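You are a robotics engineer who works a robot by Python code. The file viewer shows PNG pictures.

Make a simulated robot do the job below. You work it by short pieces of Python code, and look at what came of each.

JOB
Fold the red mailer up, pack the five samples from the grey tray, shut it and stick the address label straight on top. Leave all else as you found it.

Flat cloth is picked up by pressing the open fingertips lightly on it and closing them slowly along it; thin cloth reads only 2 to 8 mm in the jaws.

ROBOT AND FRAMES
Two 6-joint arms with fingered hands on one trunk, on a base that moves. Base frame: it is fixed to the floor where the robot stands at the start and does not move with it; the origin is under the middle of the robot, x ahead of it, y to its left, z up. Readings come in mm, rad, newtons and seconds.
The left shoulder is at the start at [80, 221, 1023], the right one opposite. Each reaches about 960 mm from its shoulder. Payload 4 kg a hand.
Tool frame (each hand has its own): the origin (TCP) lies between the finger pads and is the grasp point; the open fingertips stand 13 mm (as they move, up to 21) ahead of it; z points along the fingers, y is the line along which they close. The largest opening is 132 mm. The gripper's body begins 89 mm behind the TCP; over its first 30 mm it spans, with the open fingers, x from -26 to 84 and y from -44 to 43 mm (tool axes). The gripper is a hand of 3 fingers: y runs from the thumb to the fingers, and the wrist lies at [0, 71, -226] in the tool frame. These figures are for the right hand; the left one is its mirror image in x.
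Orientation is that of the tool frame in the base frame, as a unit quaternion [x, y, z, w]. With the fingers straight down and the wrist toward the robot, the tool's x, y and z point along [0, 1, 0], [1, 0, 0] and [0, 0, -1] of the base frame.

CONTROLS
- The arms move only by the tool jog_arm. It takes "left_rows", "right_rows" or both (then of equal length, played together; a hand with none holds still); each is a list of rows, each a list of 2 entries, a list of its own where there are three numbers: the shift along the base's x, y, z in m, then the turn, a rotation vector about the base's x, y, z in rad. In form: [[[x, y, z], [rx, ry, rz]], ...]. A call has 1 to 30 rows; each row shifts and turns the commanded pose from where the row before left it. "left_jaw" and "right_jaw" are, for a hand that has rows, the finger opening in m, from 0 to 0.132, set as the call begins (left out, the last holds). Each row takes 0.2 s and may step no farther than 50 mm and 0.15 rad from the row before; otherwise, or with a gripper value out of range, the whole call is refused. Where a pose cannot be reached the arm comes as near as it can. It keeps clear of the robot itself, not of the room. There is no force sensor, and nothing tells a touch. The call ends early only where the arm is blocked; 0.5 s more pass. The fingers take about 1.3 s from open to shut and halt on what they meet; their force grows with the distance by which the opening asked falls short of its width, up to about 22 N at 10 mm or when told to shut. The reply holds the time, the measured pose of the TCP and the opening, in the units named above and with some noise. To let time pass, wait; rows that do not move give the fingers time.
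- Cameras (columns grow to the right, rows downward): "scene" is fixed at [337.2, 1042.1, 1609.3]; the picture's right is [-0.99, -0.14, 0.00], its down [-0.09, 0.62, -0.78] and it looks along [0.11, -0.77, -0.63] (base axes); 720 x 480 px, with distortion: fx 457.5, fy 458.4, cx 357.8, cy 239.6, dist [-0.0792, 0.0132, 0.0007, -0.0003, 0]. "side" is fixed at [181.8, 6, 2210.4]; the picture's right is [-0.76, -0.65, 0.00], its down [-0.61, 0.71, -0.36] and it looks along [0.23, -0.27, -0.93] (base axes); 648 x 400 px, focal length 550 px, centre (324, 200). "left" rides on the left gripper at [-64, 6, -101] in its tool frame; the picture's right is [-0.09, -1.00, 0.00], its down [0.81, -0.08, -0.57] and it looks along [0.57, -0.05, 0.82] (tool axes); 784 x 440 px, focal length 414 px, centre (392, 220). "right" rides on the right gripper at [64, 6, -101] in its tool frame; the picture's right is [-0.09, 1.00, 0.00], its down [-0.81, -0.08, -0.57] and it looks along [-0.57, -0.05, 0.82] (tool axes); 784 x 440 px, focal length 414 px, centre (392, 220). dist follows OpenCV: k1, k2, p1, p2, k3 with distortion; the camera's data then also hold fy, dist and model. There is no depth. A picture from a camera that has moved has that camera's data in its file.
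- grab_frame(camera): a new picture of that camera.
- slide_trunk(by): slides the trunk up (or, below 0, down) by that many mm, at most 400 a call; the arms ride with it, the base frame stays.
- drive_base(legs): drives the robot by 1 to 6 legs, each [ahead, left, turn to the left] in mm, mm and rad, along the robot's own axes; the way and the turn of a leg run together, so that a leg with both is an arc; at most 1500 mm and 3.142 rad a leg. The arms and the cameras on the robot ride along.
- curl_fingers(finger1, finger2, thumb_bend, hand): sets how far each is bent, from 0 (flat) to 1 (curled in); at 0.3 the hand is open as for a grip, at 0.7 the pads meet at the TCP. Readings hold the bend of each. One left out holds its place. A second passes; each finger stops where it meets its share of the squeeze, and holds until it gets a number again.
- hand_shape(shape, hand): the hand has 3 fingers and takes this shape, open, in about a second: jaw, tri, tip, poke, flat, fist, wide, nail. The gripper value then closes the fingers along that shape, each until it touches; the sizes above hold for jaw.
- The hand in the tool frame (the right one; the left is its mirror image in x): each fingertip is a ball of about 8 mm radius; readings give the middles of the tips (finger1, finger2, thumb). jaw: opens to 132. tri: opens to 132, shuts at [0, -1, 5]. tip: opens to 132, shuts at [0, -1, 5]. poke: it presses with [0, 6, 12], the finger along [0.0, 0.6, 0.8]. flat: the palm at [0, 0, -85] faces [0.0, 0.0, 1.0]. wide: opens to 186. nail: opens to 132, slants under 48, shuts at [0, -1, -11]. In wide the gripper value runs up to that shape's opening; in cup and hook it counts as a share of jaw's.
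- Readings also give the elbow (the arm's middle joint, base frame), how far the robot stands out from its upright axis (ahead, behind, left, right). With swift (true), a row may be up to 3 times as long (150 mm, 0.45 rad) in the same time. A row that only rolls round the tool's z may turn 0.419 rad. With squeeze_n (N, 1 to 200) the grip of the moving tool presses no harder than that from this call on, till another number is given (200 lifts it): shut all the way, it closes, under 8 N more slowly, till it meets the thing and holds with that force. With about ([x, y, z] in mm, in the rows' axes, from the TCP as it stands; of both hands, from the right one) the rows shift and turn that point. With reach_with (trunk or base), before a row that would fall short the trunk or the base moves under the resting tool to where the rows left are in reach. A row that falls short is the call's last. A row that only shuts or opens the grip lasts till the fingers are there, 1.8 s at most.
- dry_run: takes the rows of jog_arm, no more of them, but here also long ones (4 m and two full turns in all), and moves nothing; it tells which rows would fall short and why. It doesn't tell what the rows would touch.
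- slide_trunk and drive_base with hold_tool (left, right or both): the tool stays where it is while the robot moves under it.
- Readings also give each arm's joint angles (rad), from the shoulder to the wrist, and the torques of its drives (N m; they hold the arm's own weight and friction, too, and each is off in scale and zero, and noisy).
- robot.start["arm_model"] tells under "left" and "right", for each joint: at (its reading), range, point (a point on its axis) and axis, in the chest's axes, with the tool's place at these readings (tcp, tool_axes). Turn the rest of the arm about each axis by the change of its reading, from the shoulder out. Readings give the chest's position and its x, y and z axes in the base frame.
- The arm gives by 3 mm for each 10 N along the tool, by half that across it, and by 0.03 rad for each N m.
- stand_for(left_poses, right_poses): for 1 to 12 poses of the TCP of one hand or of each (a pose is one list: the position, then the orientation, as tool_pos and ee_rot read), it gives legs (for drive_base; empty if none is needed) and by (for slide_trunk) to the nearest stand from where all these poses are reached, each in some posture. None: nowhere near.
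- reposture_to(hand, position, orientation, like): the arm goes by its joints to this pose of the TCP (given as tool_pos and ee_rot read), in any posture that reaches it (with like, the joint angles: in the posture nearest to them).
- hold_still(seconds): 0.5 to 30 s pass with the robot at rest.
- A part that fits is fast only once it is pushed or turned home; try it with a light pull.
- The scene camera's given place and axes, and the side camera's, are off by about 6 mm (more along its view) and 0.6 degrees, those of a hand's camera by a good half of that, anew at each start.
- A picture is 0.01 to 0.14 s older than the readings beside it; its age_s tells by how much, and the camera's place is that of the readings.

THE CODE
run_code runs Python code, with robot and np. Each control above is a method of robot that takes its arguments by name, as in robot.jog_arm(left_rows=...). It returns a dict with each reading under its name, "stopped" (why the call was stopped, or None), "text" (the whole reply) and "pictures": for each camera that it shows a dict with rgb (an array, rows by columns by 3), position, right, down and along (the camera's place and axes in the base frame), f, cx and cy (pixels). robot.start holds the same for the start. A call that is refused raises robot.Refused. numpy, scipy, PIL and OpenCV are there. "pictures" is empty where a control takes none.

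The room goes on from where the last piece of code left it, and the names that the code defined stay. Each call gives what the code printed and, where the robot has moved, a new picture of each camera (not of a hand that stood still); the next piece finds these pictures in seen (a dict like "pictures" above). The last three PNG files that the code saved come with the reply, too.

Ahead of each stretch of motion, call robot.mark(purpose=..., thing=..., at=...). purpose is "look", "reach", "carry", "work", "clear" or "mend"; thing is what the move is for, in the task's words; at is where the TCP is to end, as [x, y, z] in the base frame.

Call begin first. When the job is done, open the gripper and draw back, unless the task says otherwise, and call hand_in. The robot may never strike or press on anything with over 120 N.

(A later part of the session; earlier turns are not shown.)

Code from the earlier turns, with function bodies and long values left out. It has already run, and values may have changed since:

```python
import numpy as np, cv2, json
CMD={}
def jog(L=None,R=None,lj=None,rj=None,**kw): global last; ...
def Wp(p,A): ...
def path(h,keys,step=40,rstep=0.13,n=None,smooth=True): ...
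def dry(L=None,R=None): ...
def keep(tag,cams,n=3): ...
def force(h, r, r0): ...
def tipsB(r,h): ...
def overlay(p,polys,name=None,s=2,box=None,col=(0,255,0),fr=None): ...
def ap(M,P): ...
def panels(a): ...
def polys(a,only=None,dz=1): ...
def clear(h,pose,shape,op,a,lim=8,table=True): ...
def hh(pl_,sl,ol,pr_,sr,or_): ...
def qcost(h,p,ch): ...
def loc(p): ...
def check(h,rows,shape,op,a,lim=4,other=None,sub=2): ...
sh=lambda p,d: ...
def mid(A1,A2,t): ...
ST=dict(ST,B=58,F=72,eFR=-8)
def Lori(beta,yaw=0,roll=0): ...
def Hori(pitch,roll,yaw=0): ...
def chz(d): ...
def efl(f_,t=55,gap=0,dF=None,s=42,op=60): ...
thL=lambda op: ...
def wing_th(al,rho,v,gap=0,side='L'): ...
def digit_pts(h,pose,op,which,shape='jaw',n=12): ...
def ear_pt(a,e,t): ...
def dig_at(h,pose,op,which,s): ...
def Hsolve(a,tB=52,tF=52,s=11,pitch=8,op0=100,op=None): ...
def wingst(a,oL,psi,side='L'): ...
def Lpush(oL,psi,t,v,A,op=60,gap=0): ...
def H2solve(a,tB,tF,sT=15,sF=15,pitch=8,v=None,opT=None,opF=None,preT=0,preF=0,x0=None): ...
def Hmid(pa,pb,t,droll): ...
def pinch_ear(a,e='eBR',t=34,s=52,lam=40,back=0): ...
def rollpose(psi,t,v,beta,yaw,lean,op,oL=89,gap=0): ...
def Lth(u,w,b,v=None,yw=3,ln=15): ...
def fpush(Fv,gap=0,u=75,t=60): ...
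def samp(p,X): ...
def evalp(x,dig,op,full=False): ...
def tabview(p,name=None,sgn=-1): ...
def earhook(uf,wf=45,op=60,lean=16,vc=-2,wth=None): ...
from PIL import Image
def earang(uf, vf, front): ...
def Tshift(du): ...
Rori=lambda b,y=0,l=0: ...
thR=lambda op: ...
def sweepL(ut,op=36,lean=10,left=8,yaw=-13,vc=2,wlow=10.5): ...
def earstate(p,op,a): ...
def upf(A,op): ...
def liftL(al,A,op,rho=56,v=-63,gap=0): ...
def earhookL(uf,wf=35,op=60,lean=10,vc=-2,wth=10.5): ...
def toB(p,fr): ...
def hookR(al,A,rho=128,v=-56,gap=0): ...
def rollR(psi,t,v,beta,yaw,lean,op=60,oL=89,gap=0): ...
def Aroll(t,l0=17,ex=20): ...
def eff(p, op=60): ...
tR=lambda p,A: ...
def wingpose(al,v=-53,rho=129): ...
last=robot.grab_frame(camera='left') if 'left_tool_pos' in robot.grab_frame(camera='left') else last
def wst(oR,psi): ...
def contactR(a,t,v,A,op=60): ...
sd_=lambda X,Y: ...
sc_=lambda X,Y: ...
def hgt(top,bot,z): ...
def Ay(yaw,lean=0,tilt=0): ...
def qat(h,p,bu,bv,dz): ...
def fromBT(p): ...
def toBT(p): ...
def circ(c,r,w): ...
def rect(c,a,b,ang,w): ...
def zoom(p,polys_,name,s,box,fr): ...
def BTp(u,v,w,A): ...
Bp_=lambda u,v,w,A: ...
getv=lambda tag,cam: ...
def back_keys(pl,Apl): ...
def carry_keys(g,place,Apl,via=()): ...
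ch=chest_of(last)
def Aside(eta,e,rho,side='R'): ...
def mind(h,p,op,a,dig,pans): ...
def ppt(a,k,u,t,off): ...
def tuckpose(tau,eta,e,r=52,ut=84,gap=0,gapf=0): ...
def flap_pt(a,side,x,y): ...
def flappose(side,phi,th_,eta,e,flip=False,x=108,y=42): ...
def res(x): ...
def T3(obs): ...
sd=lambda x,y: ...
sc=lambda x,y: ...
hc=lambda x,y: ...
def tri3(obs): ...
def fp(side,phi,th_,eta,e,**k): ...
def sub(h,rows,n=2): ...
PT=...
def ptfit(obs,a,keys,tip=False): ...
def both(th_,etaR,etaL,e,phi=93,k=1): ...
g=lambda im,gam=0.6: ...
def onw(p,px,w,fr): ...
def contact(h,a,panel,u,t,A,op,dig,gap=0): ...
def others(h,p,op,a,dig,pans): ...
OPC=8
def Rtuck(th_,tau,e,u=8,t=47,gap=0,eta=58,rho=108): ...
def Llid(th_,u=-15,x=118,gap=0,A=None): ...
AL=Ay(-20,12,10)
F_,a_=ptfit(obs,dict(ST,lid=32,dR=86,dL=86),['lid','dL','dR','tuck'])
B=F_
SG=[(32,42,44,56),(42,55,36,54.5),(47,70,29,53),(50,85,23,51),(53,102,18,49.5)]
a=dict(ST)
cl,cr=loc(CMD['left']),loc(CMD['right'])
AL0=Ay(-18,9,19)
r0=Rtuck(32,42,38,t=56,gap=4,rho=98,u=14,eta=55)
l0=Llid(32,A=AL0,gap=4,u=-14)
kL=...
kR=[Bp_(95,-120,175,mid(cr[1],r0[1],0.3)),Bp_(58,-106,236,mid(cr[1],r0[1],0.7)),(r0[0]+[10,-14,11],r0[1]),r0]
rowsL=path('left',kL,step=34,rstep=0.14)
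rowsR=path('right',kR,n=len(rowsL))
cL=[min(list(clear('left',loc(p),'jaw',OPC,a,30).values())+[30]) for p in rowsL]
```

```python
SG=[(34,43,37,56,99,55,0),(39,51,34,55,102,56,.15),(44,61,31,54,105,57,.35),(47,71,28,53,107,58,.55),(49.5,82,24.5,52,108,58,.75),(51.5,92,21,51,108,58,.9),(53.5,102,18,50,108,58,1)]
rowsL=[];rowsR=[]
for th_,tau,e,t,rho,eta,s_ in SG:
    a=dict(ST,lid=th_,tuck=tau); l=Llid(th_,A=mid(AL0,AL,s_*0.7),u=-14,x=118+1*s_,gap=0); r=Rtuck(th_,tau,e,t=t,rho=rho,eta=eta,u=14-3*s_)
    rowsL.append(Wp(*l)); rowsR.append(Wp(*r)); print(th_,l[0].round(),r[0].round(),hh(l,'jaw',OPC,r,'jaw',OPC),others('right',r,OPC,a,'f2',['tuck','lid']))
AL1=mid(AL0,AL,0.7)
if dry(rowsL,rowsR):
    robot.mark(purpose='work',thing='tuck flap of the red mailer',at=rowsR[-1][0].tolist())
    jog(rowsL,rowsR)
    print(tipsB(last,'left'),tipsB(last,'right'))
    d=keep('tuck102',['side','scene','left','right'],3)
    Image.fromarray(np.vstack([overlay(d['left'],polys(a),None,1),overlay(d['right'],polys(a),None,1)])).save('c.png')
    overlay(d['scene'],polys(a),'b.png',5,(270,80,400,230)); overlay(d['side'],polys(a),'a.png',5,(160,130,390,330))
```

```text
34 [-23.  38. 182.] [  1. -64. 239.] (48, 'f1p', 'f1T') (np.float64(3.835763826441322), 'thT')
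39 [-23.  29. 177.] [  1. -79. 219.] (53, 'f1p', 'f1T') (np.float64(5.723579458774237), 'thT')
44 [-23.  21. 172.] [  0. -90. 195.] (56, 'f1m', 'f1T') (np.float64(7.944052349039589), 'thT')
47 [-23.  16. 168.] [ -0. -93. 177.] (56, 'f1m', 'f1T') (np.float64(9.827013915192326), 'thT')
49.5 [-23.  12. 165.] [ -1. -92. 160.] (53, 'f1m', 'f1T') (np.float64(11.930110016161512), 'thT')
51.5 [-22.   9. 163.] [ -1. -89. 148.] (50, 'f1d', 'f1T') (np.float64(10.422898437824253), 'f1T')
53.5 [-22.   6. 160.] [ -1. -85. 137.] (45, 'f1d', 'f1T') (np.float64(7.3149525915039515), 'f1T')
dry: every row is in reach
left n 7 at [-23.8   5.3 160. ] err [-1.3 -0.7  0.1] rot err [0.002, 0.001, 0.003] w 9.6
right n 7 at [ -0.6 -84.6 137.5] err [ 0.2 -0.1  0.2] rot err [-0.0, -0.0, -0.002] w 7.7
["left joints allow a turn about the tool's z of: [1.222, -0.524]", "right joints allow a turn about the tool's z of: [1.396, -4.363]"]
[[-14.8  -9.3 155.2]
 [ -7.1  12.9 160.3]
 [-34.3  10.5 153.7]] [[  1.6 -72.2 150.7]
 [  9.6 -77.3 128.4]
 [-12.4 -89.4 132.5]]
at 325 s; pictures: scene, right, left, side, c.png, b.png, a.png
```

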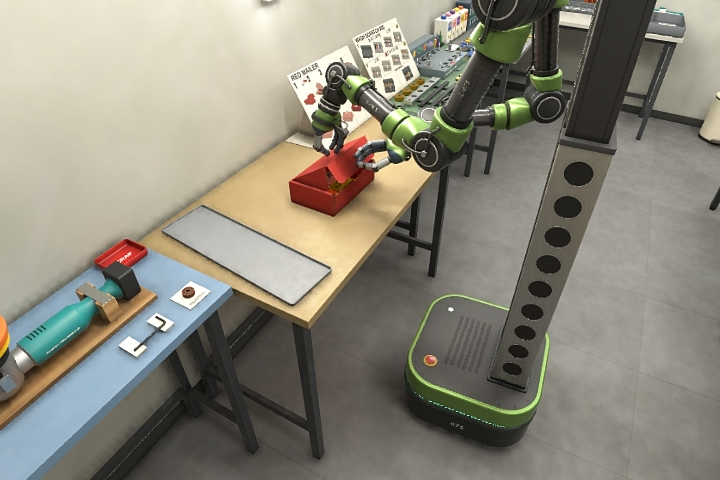

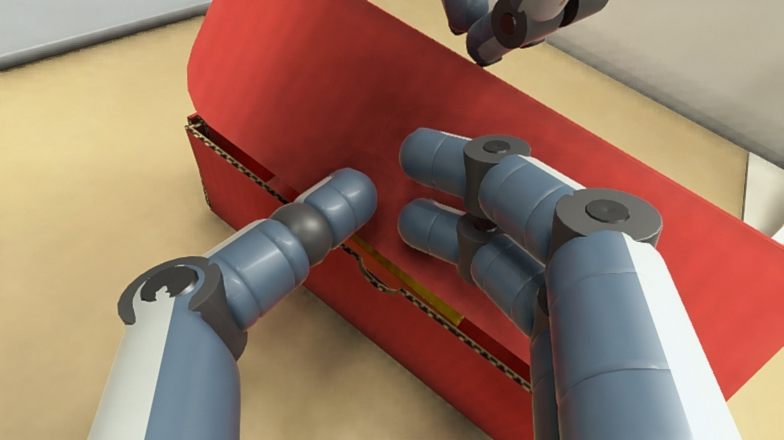

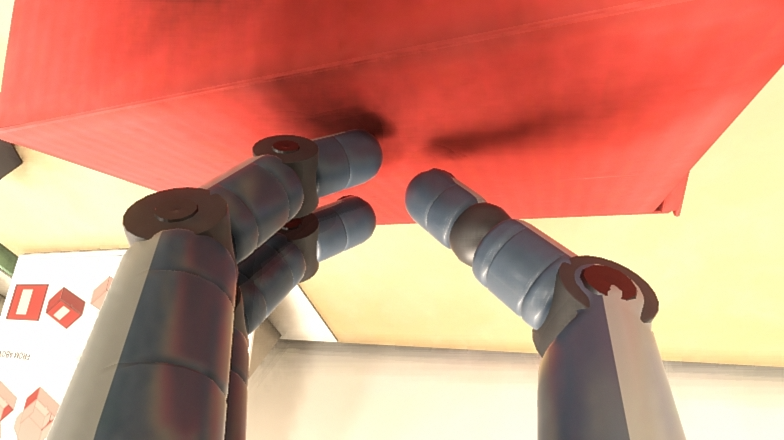

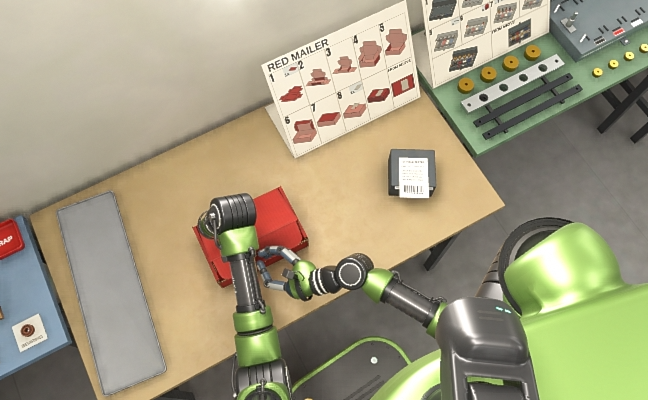

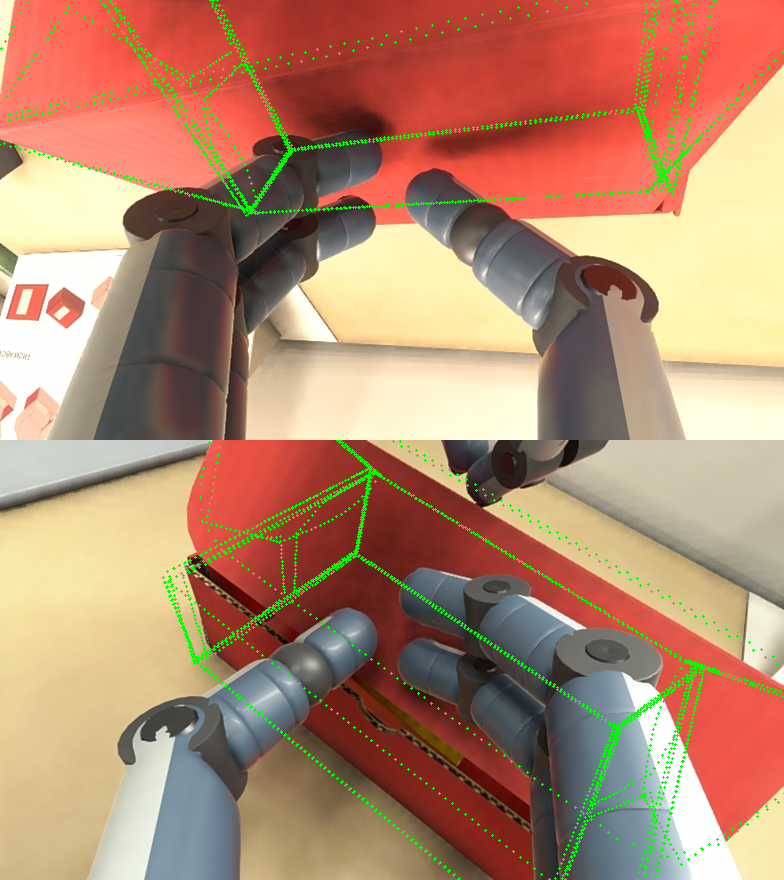

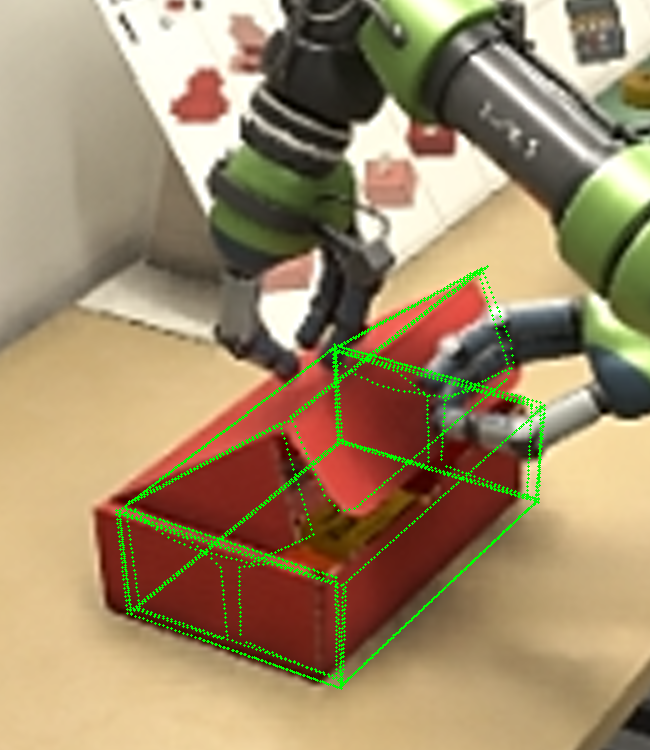

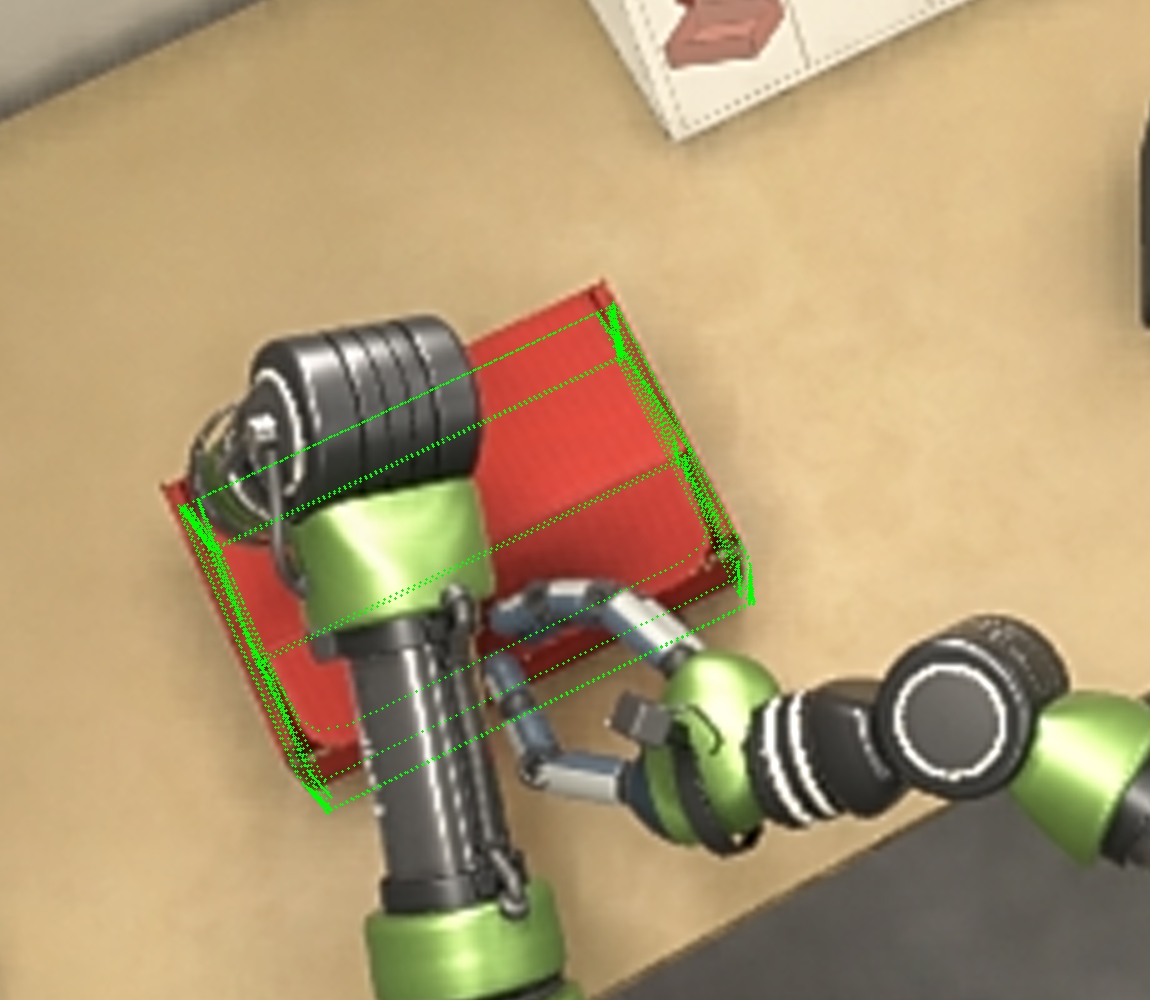

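```python
S,C,Lc,Rc=d['side'],d['scene'],d['left'],d['right']
PT['tkR50']=lambda a:ppt(a,'tuck',108.5,50,0); PT['tkL50']=lambda a:ppt(a,'tuck',-108.5,50,0); PT['FwL']=lambda a:ap(panels(a)['F'][0],[(121.3,75)])[0]
obs=[(S,'BLt',sd(162,485)),(S,'BRt',sd(605,280)),(S,'FRb',sd(741,579)),(S,'FLb',sd(315,792)),
(C,'FLb',sc(321,684)),(C,'BLb',sc(105,606)),(C,'lidL',sc(280,423)),(C,'lidR',sc(476,273)),(C,'BLt',sc(94,507)),(C,'tkL',sc(357,513)),
(Lc,'BLt',(679,214)),(Lc,'lidR',(-3,131)),
(Rc,'FLb',(210,208)),(Rc,'FwL',(187,127)),(Rc,'tkL',(199,113)),(Rc,'tkL50',(188,70))]
F_,a_=ptfit(obs,dict(ST,lid=57,tuck=88),['lid','tuck'])
Image.fromarray(np.vstack([overlay(d['left'],polys(a_),None,1,fr=F_),overlay(d['right'],polys(a_),None,1,fr=F_)])).save('c.png')
overlay(d['scene'],polys(a_),'b.png',5,(270,80,400,230),fr=F_)
for h,pan,k in (('left','lid',0),('right','tuck',1)):
    X=F_.L(B.W(tipsB(last,h)[k])); print(h,X.round(1),(np.linalg.inv(panels(a_)[pan][0])@np.r_[X,1]).round(1))
print('tip',ppt(a_,'tuck',0,68.5,0).round(1))
```

```text
[-1.2 14.1  0.2] {'lid': 58.0, 'tuck': 82.8}
[('siBRt', [-0.9, -0.3]), ('scBLb', [0.4, 1.0]), ('sclidL', [-0.6, 1.9]), ('sclidR', [-0.2, 0.8]), ('sctkL', [1.9, 0.1]), ('leBLt', [-0.9, -0.0]), ('ritkL', [0.6, 1.0]), ('ritkL50', [0.2, -3.3])]
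left [-13.7 -23.4 155.2] [-13.7 129.6 -11.3   1. ]
right [ 10.4 -91.5 128.4] [ 10.4  49.6 -11.1   1. ]
tip [  0.  -95.  106.8]
at 325 s; pictures: c.png, b.png
```

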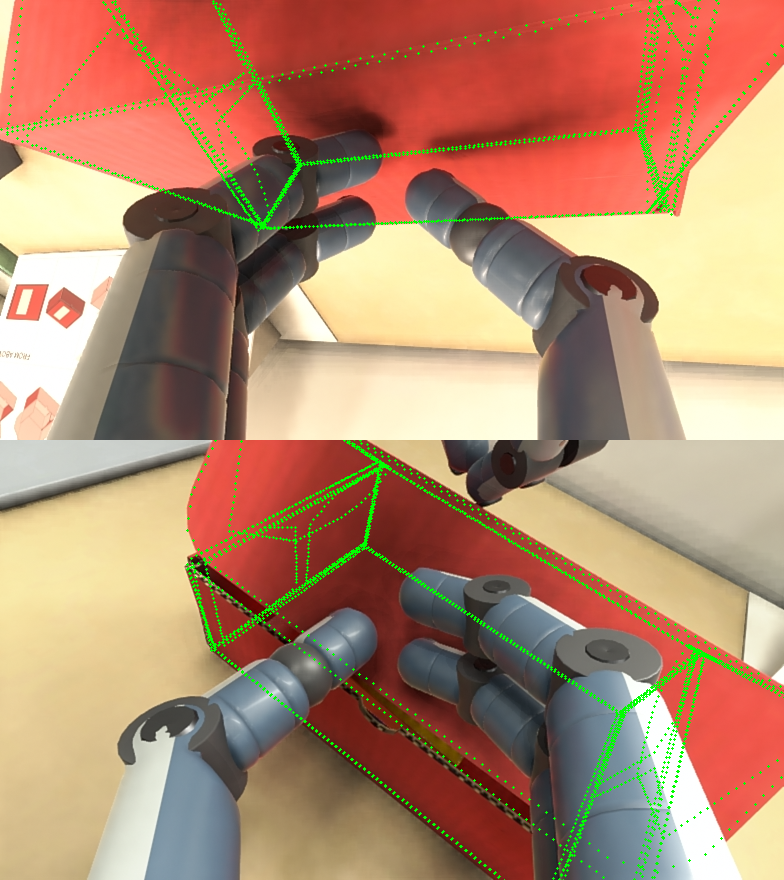

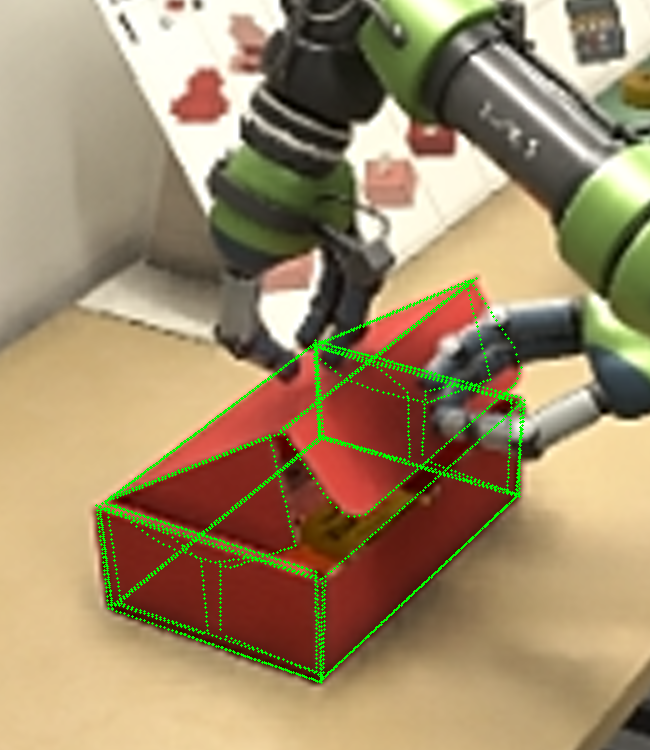

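```python
B=F_; ST.update(lid=57.7,tuck=83.5,dL=88.5,dR=88.5)
a=dict(ST)
cl,cr=loc(CMD['left']),loc(CMD['right'])
print(mind('left',cl,OPC,a,'f1',['lid']),mind('right',cr,OPC,a,'f2',['tuck']))
for A in (AL1,Ay(-20,18,12),Ay(-25,22,12),Ay(-25,26,10)):
    l=Llid(57.7,u=5,x=28,gap=-2,A=A); print(l[0].round(),qcost('left',l,ch),clear('left',l,'jaw',OPC,a,14),hh(l,'jaw',OPC,cr,'jaw',OPC))
    l=Llid(90,u=5,x=28,gap=-2,A=A); print('   ',l[0].round(),qcost('left',l,ch),clear('left',l,'jaw',OPC,dict(a,lid=90,tuck=90),8))
```

```text
1.0535052033649754 -0.8005602959546452
[ -3.  76. 102.] (0, array([-21.06,  27.3 ,  66.84, -26.61, -81.86, -90.64])) {'thT/B-': 12, 'f1d/lid-': 3, 'f1T/lid-': -1, 'thd/lid-': 12, 'thT/lid-': 8} (83, 'cam', 'f1T')
    [16. 47. 91.] (0, array([-23.89,  23.31,  71.2 , -27.13, -83.48, -88.27])) {'f1d/lid-': 7, 'f1T/lid-': 1, 'f2T/lid-': 6, 'thd/lid-': 3, 'thT/lid-': -1}
[ -3.  75. 104.] (0, array([-21.08,  22.3 ,  73.65, -27.07, -77.12, -88.72])) {'thT/B-': 13, 'f1m/lid-': 12, 'f1d/lid-': 2, 'f1T/lid-': -1, 'thd/lid-': 13, 'thT/lid-': 10} (73, 'cam', 'f1T')
    [15. 46. 91.] (0, array([-24.05,  18.46,  77.17, -27.98, -78.2 , -85.87])) {'f1d/lid-': 5, 'f1T/lid-': -1, 'f2T/lid-': 7, 'thd/lid-': 3, 'thT/lid-': -1}
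[ -2.  76. 104.] (0, array([-20.15,  19.63,  76.82, -24.83, -71.45, -92.58])) {'f1m/lid-': 11, 'f1d/lid-': 2, 'f1T/lid-': -1, 'thT/lid-': 11} (75, 'cam', 'f1T')
    [-2. 67. 91.] (0, array([-20.4 ,  18.22,  76.6 , -25.17, -70.08, -91.62])) {'thd/B+': 5, 'thT/B+': 2, 'f1d/lid-': 4, 'f1T/lid-': -1, 'thd/lid-': 4, 'thT/lid-': 0}
[ -3.  75. 105.] (0, array([-20.76,  16.88,  79.74, -27.14, -68.33, -89.42])) {'f1m/lid-': 9, 'f1d/lid-': 1, 'f1T/lid-': -1, 'thT/lid-': 13, 'cam/lid-': 9} (68, 'cam', 'f1T')
    [-3. 66. 92.] (0, array([-21.03,  15.5 ,  79.41, -27.58, -66.94, -88.32])) {'thd/B+': 7, 'thT/B+': 4, 'f1d/lid-': 4, 'f1T/lid-': -1, 'thd/lid-': 5, 'thT/lid-': 1}
at 325 s; pictures: none, as the robot has not moved
```

```python
AL2=Ay(-20,16,12)
kL=[Llid(57.7,u=-10,x=110,gap=10,A=mid(AL1,AL2,0.2)),Llid(57.7,u=0,x=55,gap=12,A=mid(AL1,AL2,0.8)),sh(Llid(57.7,u=4,x=28,gap=0,A=AL2),[0,0,7])]
rowsL=path('left',kL,step=28)+[Wp(*sh(Llid(57.7,u=4,x=28,gap=0,A=AL2),[0,0,-2.5]))]
check('left',rowsL,'jaw',OPC,a,6)
if dry(rowsL):
    robot.mark(purpose='mend',thing='red mailer: pin it against sliding',at=rowsL[-1][0].tolist())
    jog(rowsL)
    print(tipsB(last,'left'),tipsB(last,'right'))
    d=keep('pin',['side','scene','left','right'],3)
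    Image.fromarray(np.vstack([overlay(d['left'],polys(a),None,1),overlay(d['right'],polys(a),None,1)])).save('c.png')
    overlay(d['scene'],polys(a),'b.png',5,(270,80,400,230))
    print(last['left_joint torques'])
```

```text
0 [-18.  17. 156.] [-21  17  90 -26 -93 -96]    {}
1 [-13.  39. 145.] [-21  20  85 -26 -89 -94]    {}
2 [ -9.  59. 130.] [-21  22  79 -27 -84 -92]    {}
3 [ -4.  77. 112.] [-21  24  72 -27 -79 -90]    {}
4 [ -4.  77. 102.] [-21  24  71 -27 -78 -89]    {'f1T/lid-': -1, 'f1d/lid-': 2}
dry: every row is in reach
left n 5 at [ -3.7  77.7 106. ] err [0.6 1.2 3.5] rot err [-0.0, -0.002, 0.005] w 10.2
["left joints allow a turn about the tool's z of: [1.222, -4.887]"]
[[  3.4  63.3 101.6]
 [ 12.9  85.2 107.2]
 [-14.1  83.5 100. ]] [[   2.7  -86.   151.1]
 [  11.3  -89.2  128.8]
 [ -11.4 -103.2  132.8]]
[-0.04, 9.8, -0.38, 4.26, -0.38, -0.29, -0.14]
at 326 s; pictures: scene, left, side, c.png, b.png
```

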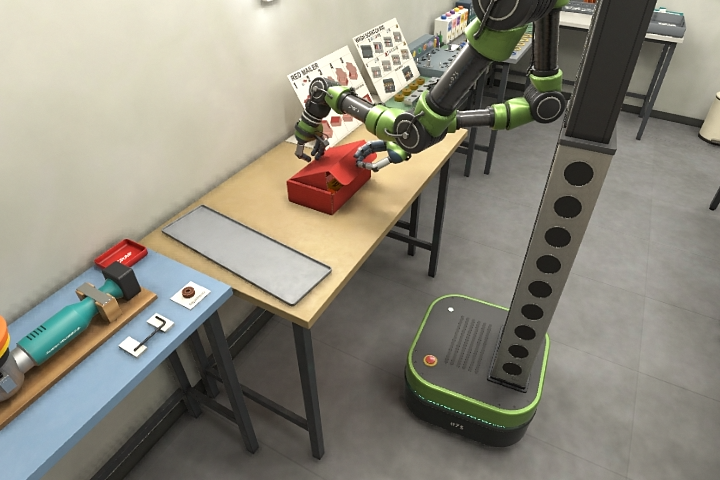

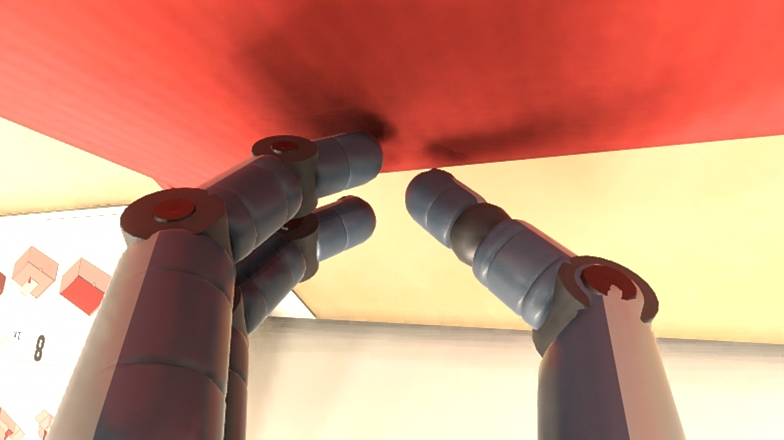

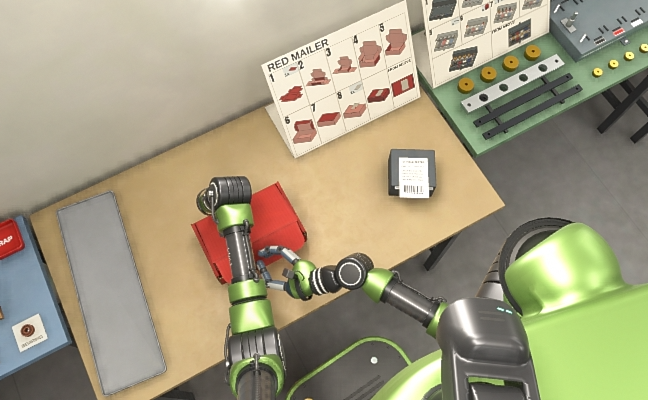

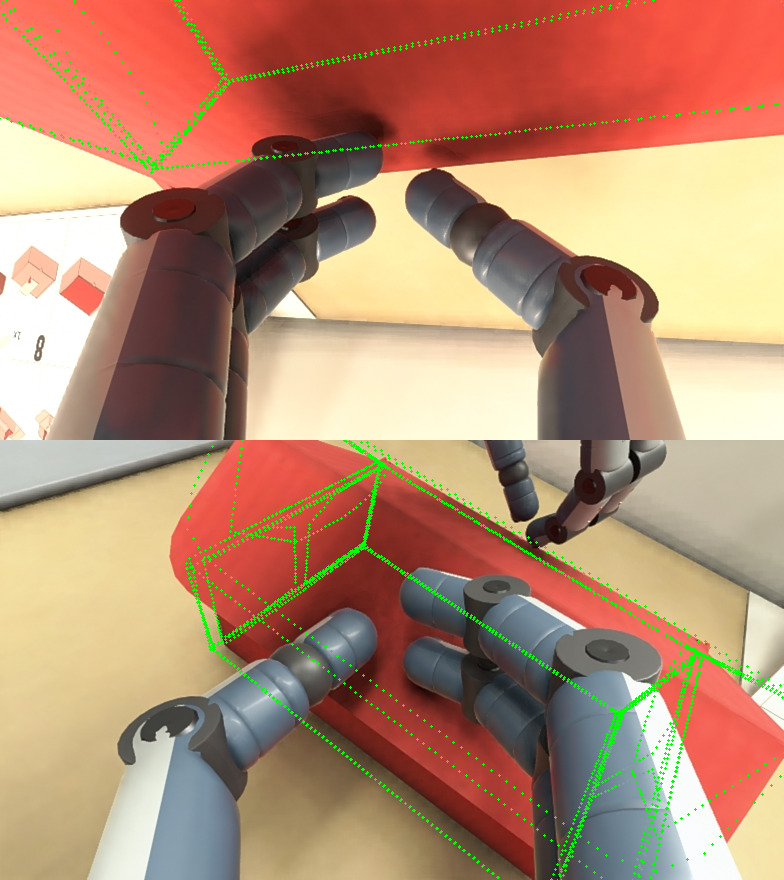

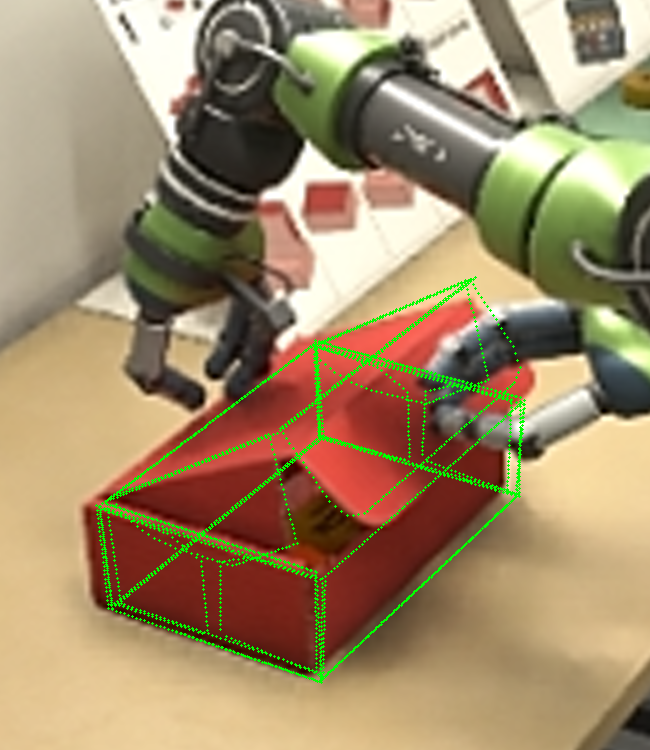

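```python
S,C,Lc,Rc=d['side'],d['scene'],d['left'],d['right']
Image.fromarray(cv2.resize(S['rgb'][130:330,160:390],None,fx=5,fy=5,interpolation=cv2.INTER_CUBIC)).save('a.png')
Image.fromarray(cv2.resize(g(C['rgb'][80:230,270:400],0.75),None,fx=5,fy=5,interpolation=cv2.INTER_CUBIC)).save('b.png')
Image.fromarray(cv2.resize(g(Rc['rgb'],0.8),None,fx=2,fy=2,interpolation=cv2.INTER_CUBIC)).save('c.png')
```

```text
at 326 s; pictures: a.png, b.png, c.png
```

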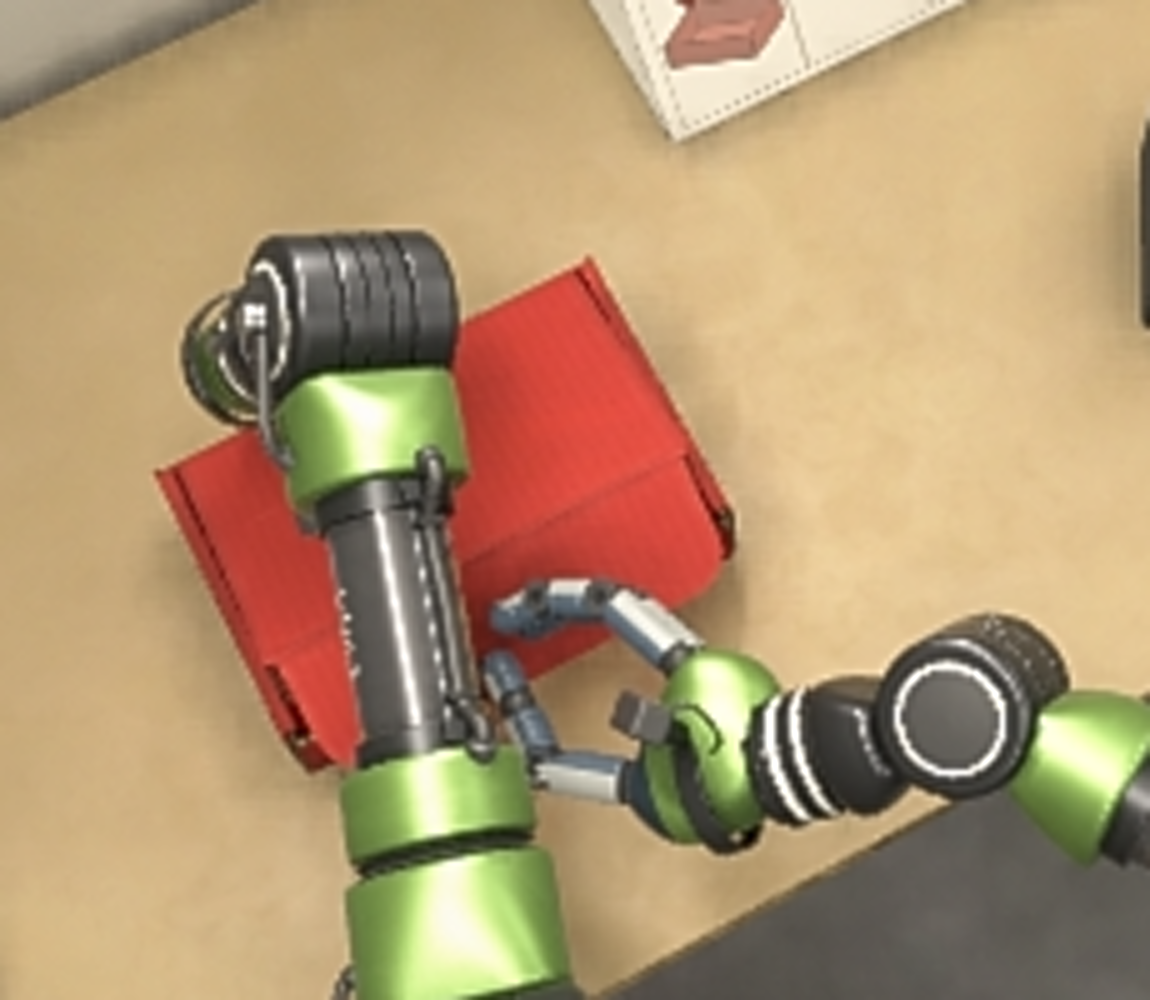

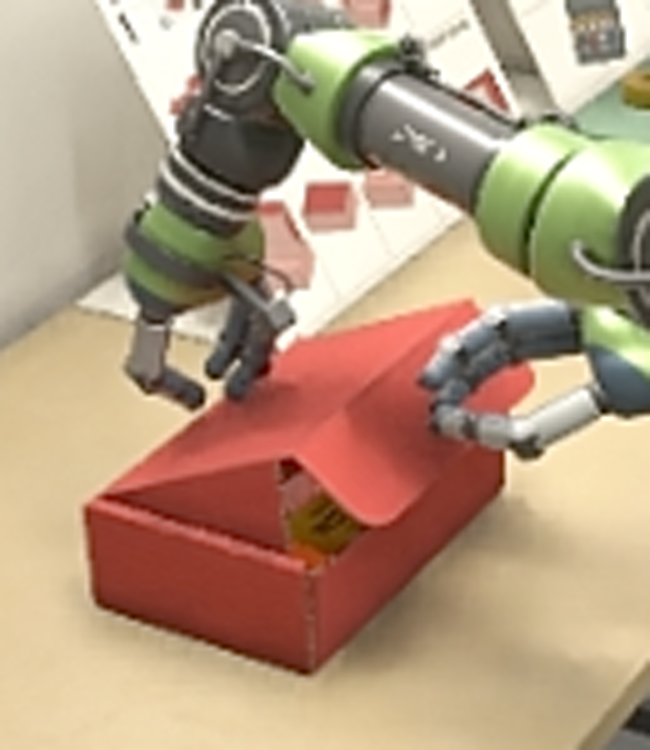

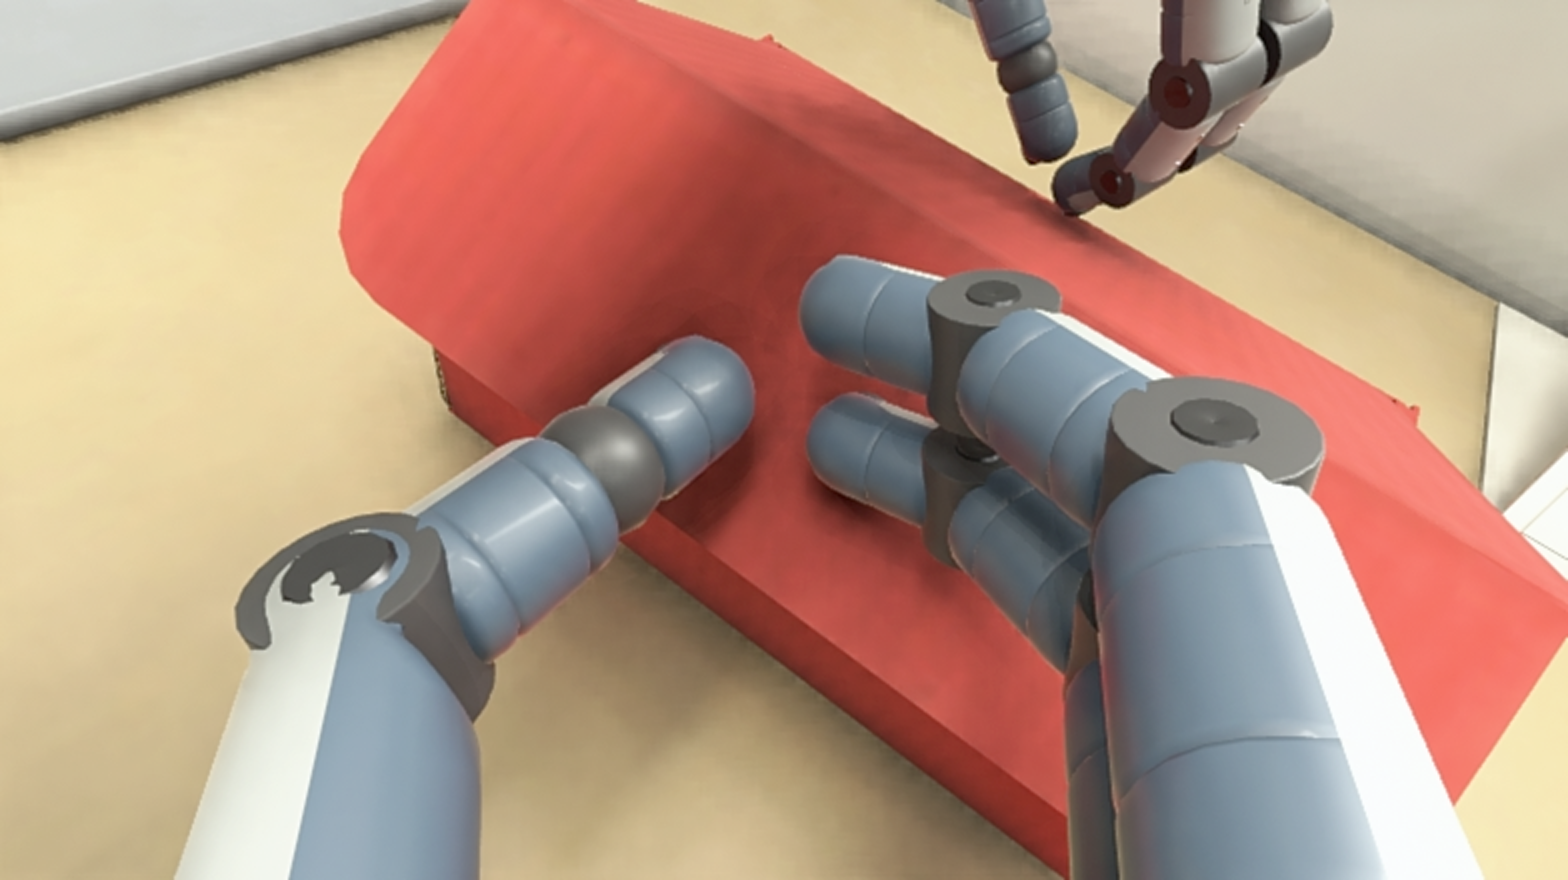

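```python
obs=[(S,'BLt',sd(154,470)),(S,'BRt',sd(592,256)),(S,'FRb',sd(733,555)),(S,'FLb',sd(309,772)),(S,'lidR',sd(686,452)),(S,'lidL',sd(265,663)),
(C,'FLb',sc(311,676)),(C,'BLb',sc(95,603)),(C,'lidL',sc(288,455)),(C,'lidR',sc(470,299)),(C,'BLt',sc(83,504)),(C,'tkL',sc(382,525)),(C,'FRb',sc(503,487)),
(Rc,'FLb',hc(447,408)),(Rc,'BLt',hc(772,36)),(Rc,'BRt',hc(1418,408)),(Rc,'tkL',hc(375,302)),(Rc,'tkL50',hc(345,190))]
F_,a_=ptfit(obs,dict(ST,lid=64,tuck=63),['lid','tuck'])
Image.fromarray(np.vstack([overlay(d['left'],polys(a_),None,1,fr=F_),overlay(d['right'],polys(a_),None,1,fr=F_)])).save('c.png')
overlay(d['scene'],polys(a_),'b.png',5,(270,80,400,230),fr=F_)
for h,pan,k in (('left','lid',0),('right','tuck',1)):
    X=F_.L(B.W(tipsB(last,h)[k])); print(h,X.round(1),(np.linalg.inv(panels(a_)[pan][0])@np.r_[X,1]).round(1))
print('tip',ppt(a_,'tuck',0,68.5,0).round(1))
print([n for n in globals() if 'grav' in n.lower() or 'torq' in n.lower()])
```

```text
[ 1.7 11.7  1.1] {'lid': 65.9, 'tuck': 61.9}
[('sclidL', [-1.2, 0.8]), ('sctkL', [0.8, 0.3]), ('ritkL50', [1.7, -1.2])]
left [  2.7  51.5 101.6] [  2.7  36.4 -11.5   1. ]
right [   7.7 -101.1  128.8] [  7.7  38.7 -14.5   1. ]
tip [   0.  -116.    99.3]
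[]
at 326 s; pictures: c.png, b.png
```

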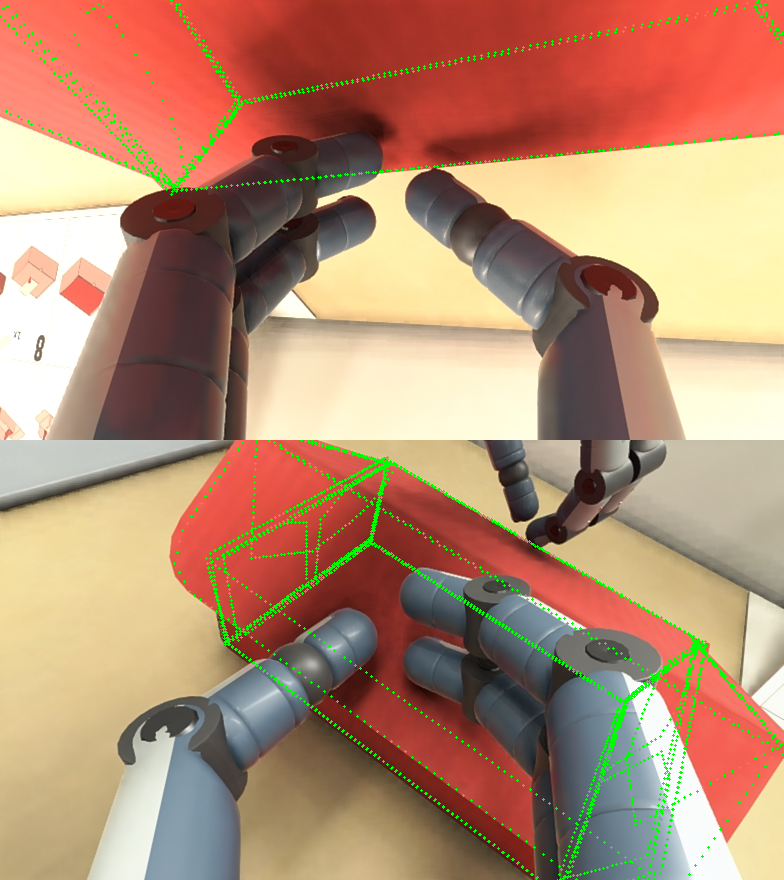

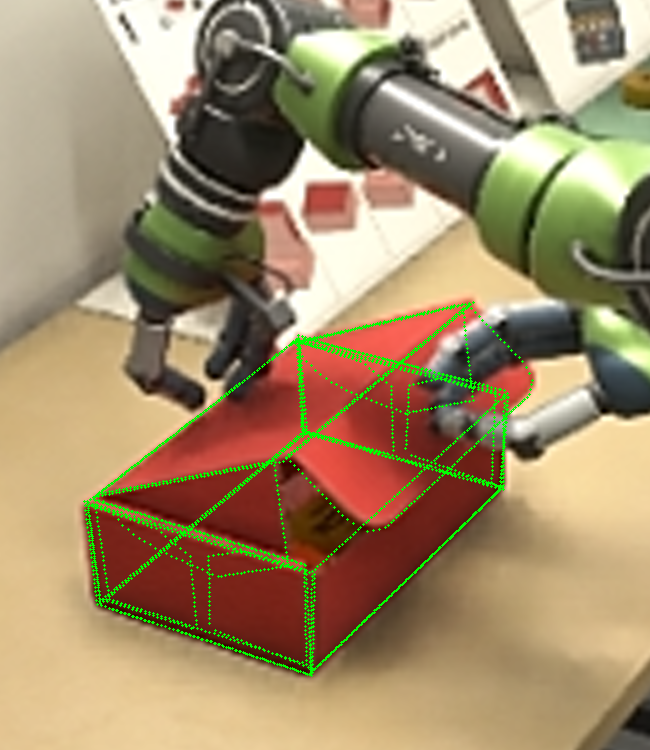

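```python
B=F_; ST.update(lid=65.3,tuck=61.5)
a=dict(ST); cl,cr=loc(CMD['left']),loc(CMD['right'])
nL=-panels(dict(ST,lid=64))['lid'][0][:3,2]; print(nL.round(2))
rPin=last
rowsL=[Wp(*sh(cl,nL*s)) for s in (1.5,3.5,5.5)]
r1=Rtuck(59.5,52,24,t=57,u=8); print(cr[0].round(1),r1[0].round(1),others('right',r1,OPC,dict(ST,lid=59.5,tuck=52),'f2',['tuck','lid']))
rowsR=path('right',[(cr[0]*0.45+r1[0]*0.55+[0,-2,4],mid(cr[1],r1[1],0.5)),r1],n=3)
for p in rowsR: print(loc(p)[0].round(1))
if dry(rowsL,rowsR):
    robot.mark(purpose='mend',thing='tuck flap of the red mailer',at=rowsR[-1][0].tolist())
    jog(rowsL,rowsR)
    print(tipsB(last,'left'),tipsB(last,'right'),force('left',last,rPin))
    a=dict(ST,lid=59.5,tuck=52)
    d=keep('pin2',['side','scene','left','right'],3)
    Image.fromarray(np.vstack([overlay(d['left'],polys(a),None,1),overlay(d['right'],polys(a),None,1)])).save('c.png')
    overlay(d['scene'],polys(a),'b.png',5,(270,80,400,230))
```

```text
[-0.    0.45  0.89]
[  -3.9 -110.3  137.3] [  -4.4 -119.4  154. ] (np.float64(8.427935289821574), 'thT')
[  -4.  -115.4  147. ]
[  -4.2 -118.2  152. ]
[  -4.4 -119.4  154. ]
dry: every row is in reach
left n 3 at [ -5.1  67.2 108.1] err [-0.3 -0.2  0.7] rot err [-0.004, 0.001, 0.002] w 7.9
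right n 3 at [  -3.5 -119.   153.6] err [ 0.9  0.4 -0.4] rot err [0.001, 0.005, -0.002] w 8.1
["left joints allow a turn about the tool's z of: [1.222, -4.887]", "right joints allow a turn about the tool's z of: [1.396, -4.363]"]
[[  3.4  53.1 101.8]
 [ 11.7  74.3 109.3]
 [-15.4  73.2 102.1]] [[  -1.8 -105.4  165.8]
 [   8.7 -110.   144.7]
 [ -15.  -124.2  148.4]] [ 1.  -1.9  8.1]
at 328 s; pictures: scene, right, side, c.png, b.png
```

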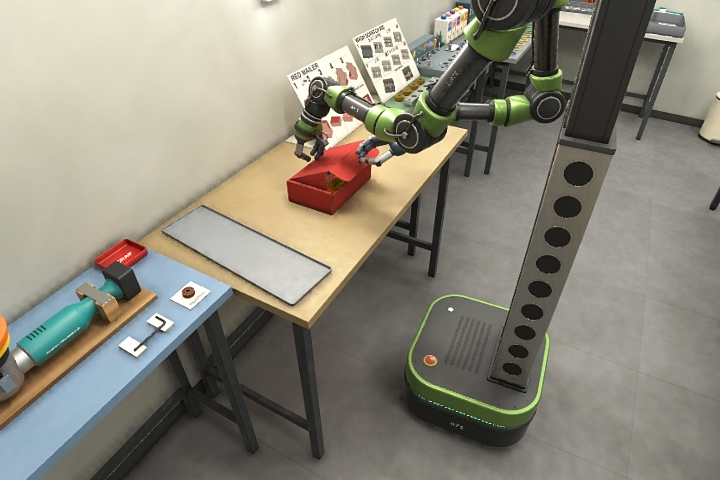

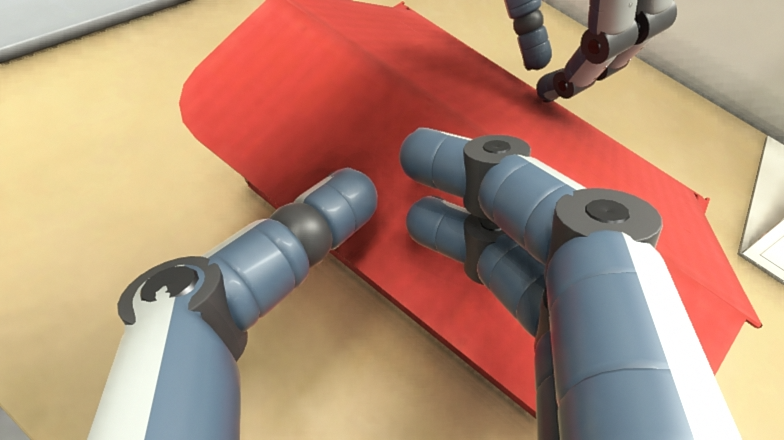

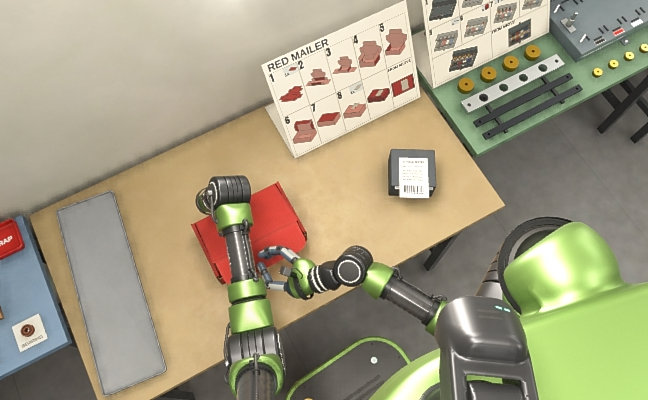

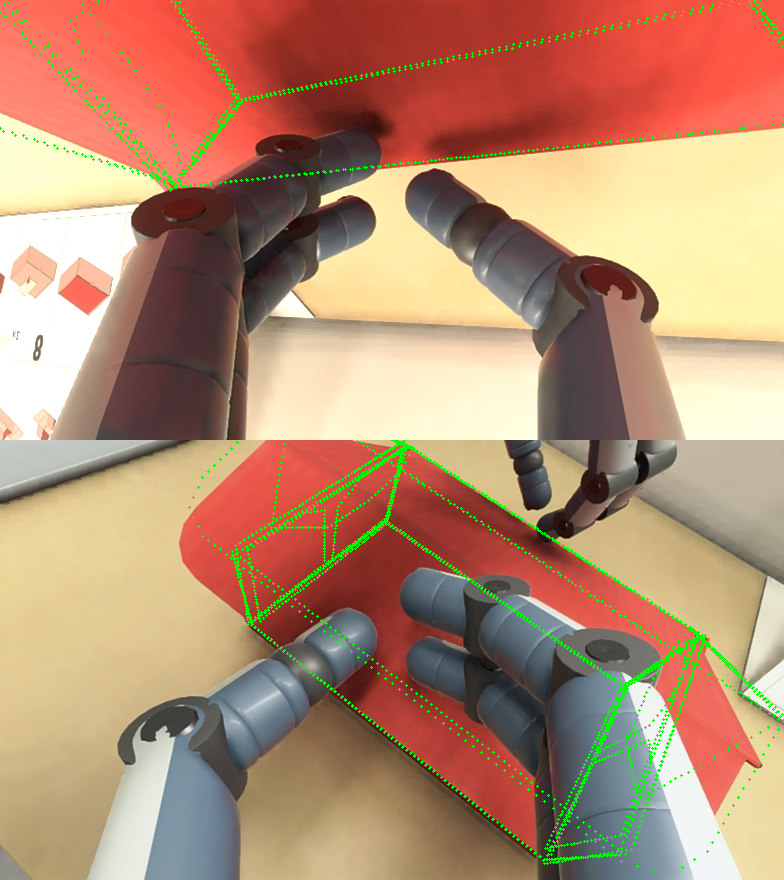

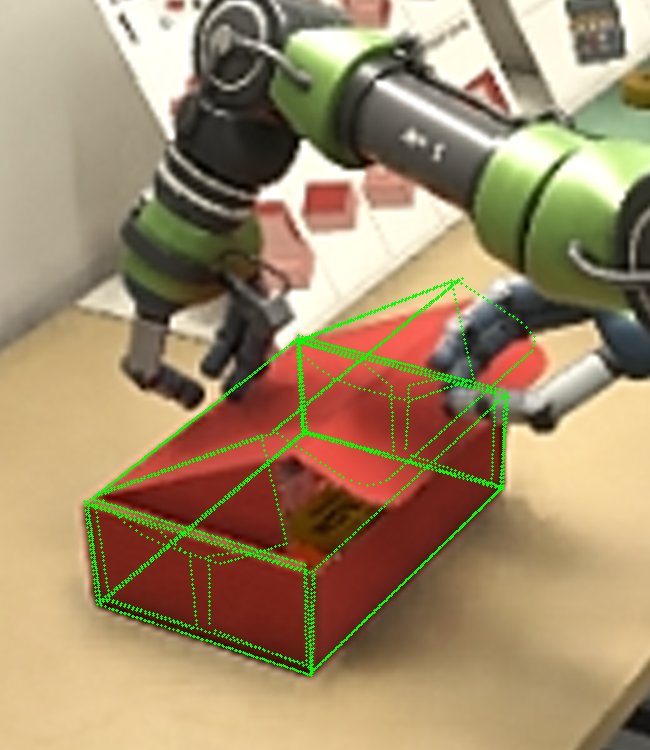

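```python
cl=loc(CMD['left']); nL=-panels(dict(ST,lid=62))['lid'][0][:3,2]
rowsL=[Wp(*sh(cl,nL*s)) for s in (2,4)]
r2=last
jog(rowsL)
print(tipsB(last,'left'),tipsB(last,'right'),force('left',last,r2),force('right',last,r2))
d=keep('pin3',['side','scene','left','right'],3)
Image.fromarray(np.vstack([overlay(d['left'],polys(a),None,1),overlay(d['right'],polys(a),None,1)])).save('c.png')
overlay(d['scene'],polys(a),'b.png',5,(270,80,400,230))
```

```text
left n 2 at [ -5.4  68.4 111.3] err [-0.6 -0.9  0.4] rot err [-0.004, 0.001, 0.002] w 9.8
["left joints allow a turn about the tool's z of: [1.222, -4.887]"]
[[  3.7  54.1 105.6]
 [ 11.5  75.5 112.5]
 [-15.7  74.3 105.3]] [[  -1.8 -105.5  166. ]
 [   8.8 -110.1  144.9]
 [ -15.  -124.3  148.6]] [-0.5  0.7  2.7] [ 1.6 -2.   0.6]
at 329 s; pictures: scene, left, side, c.png, b.png
```

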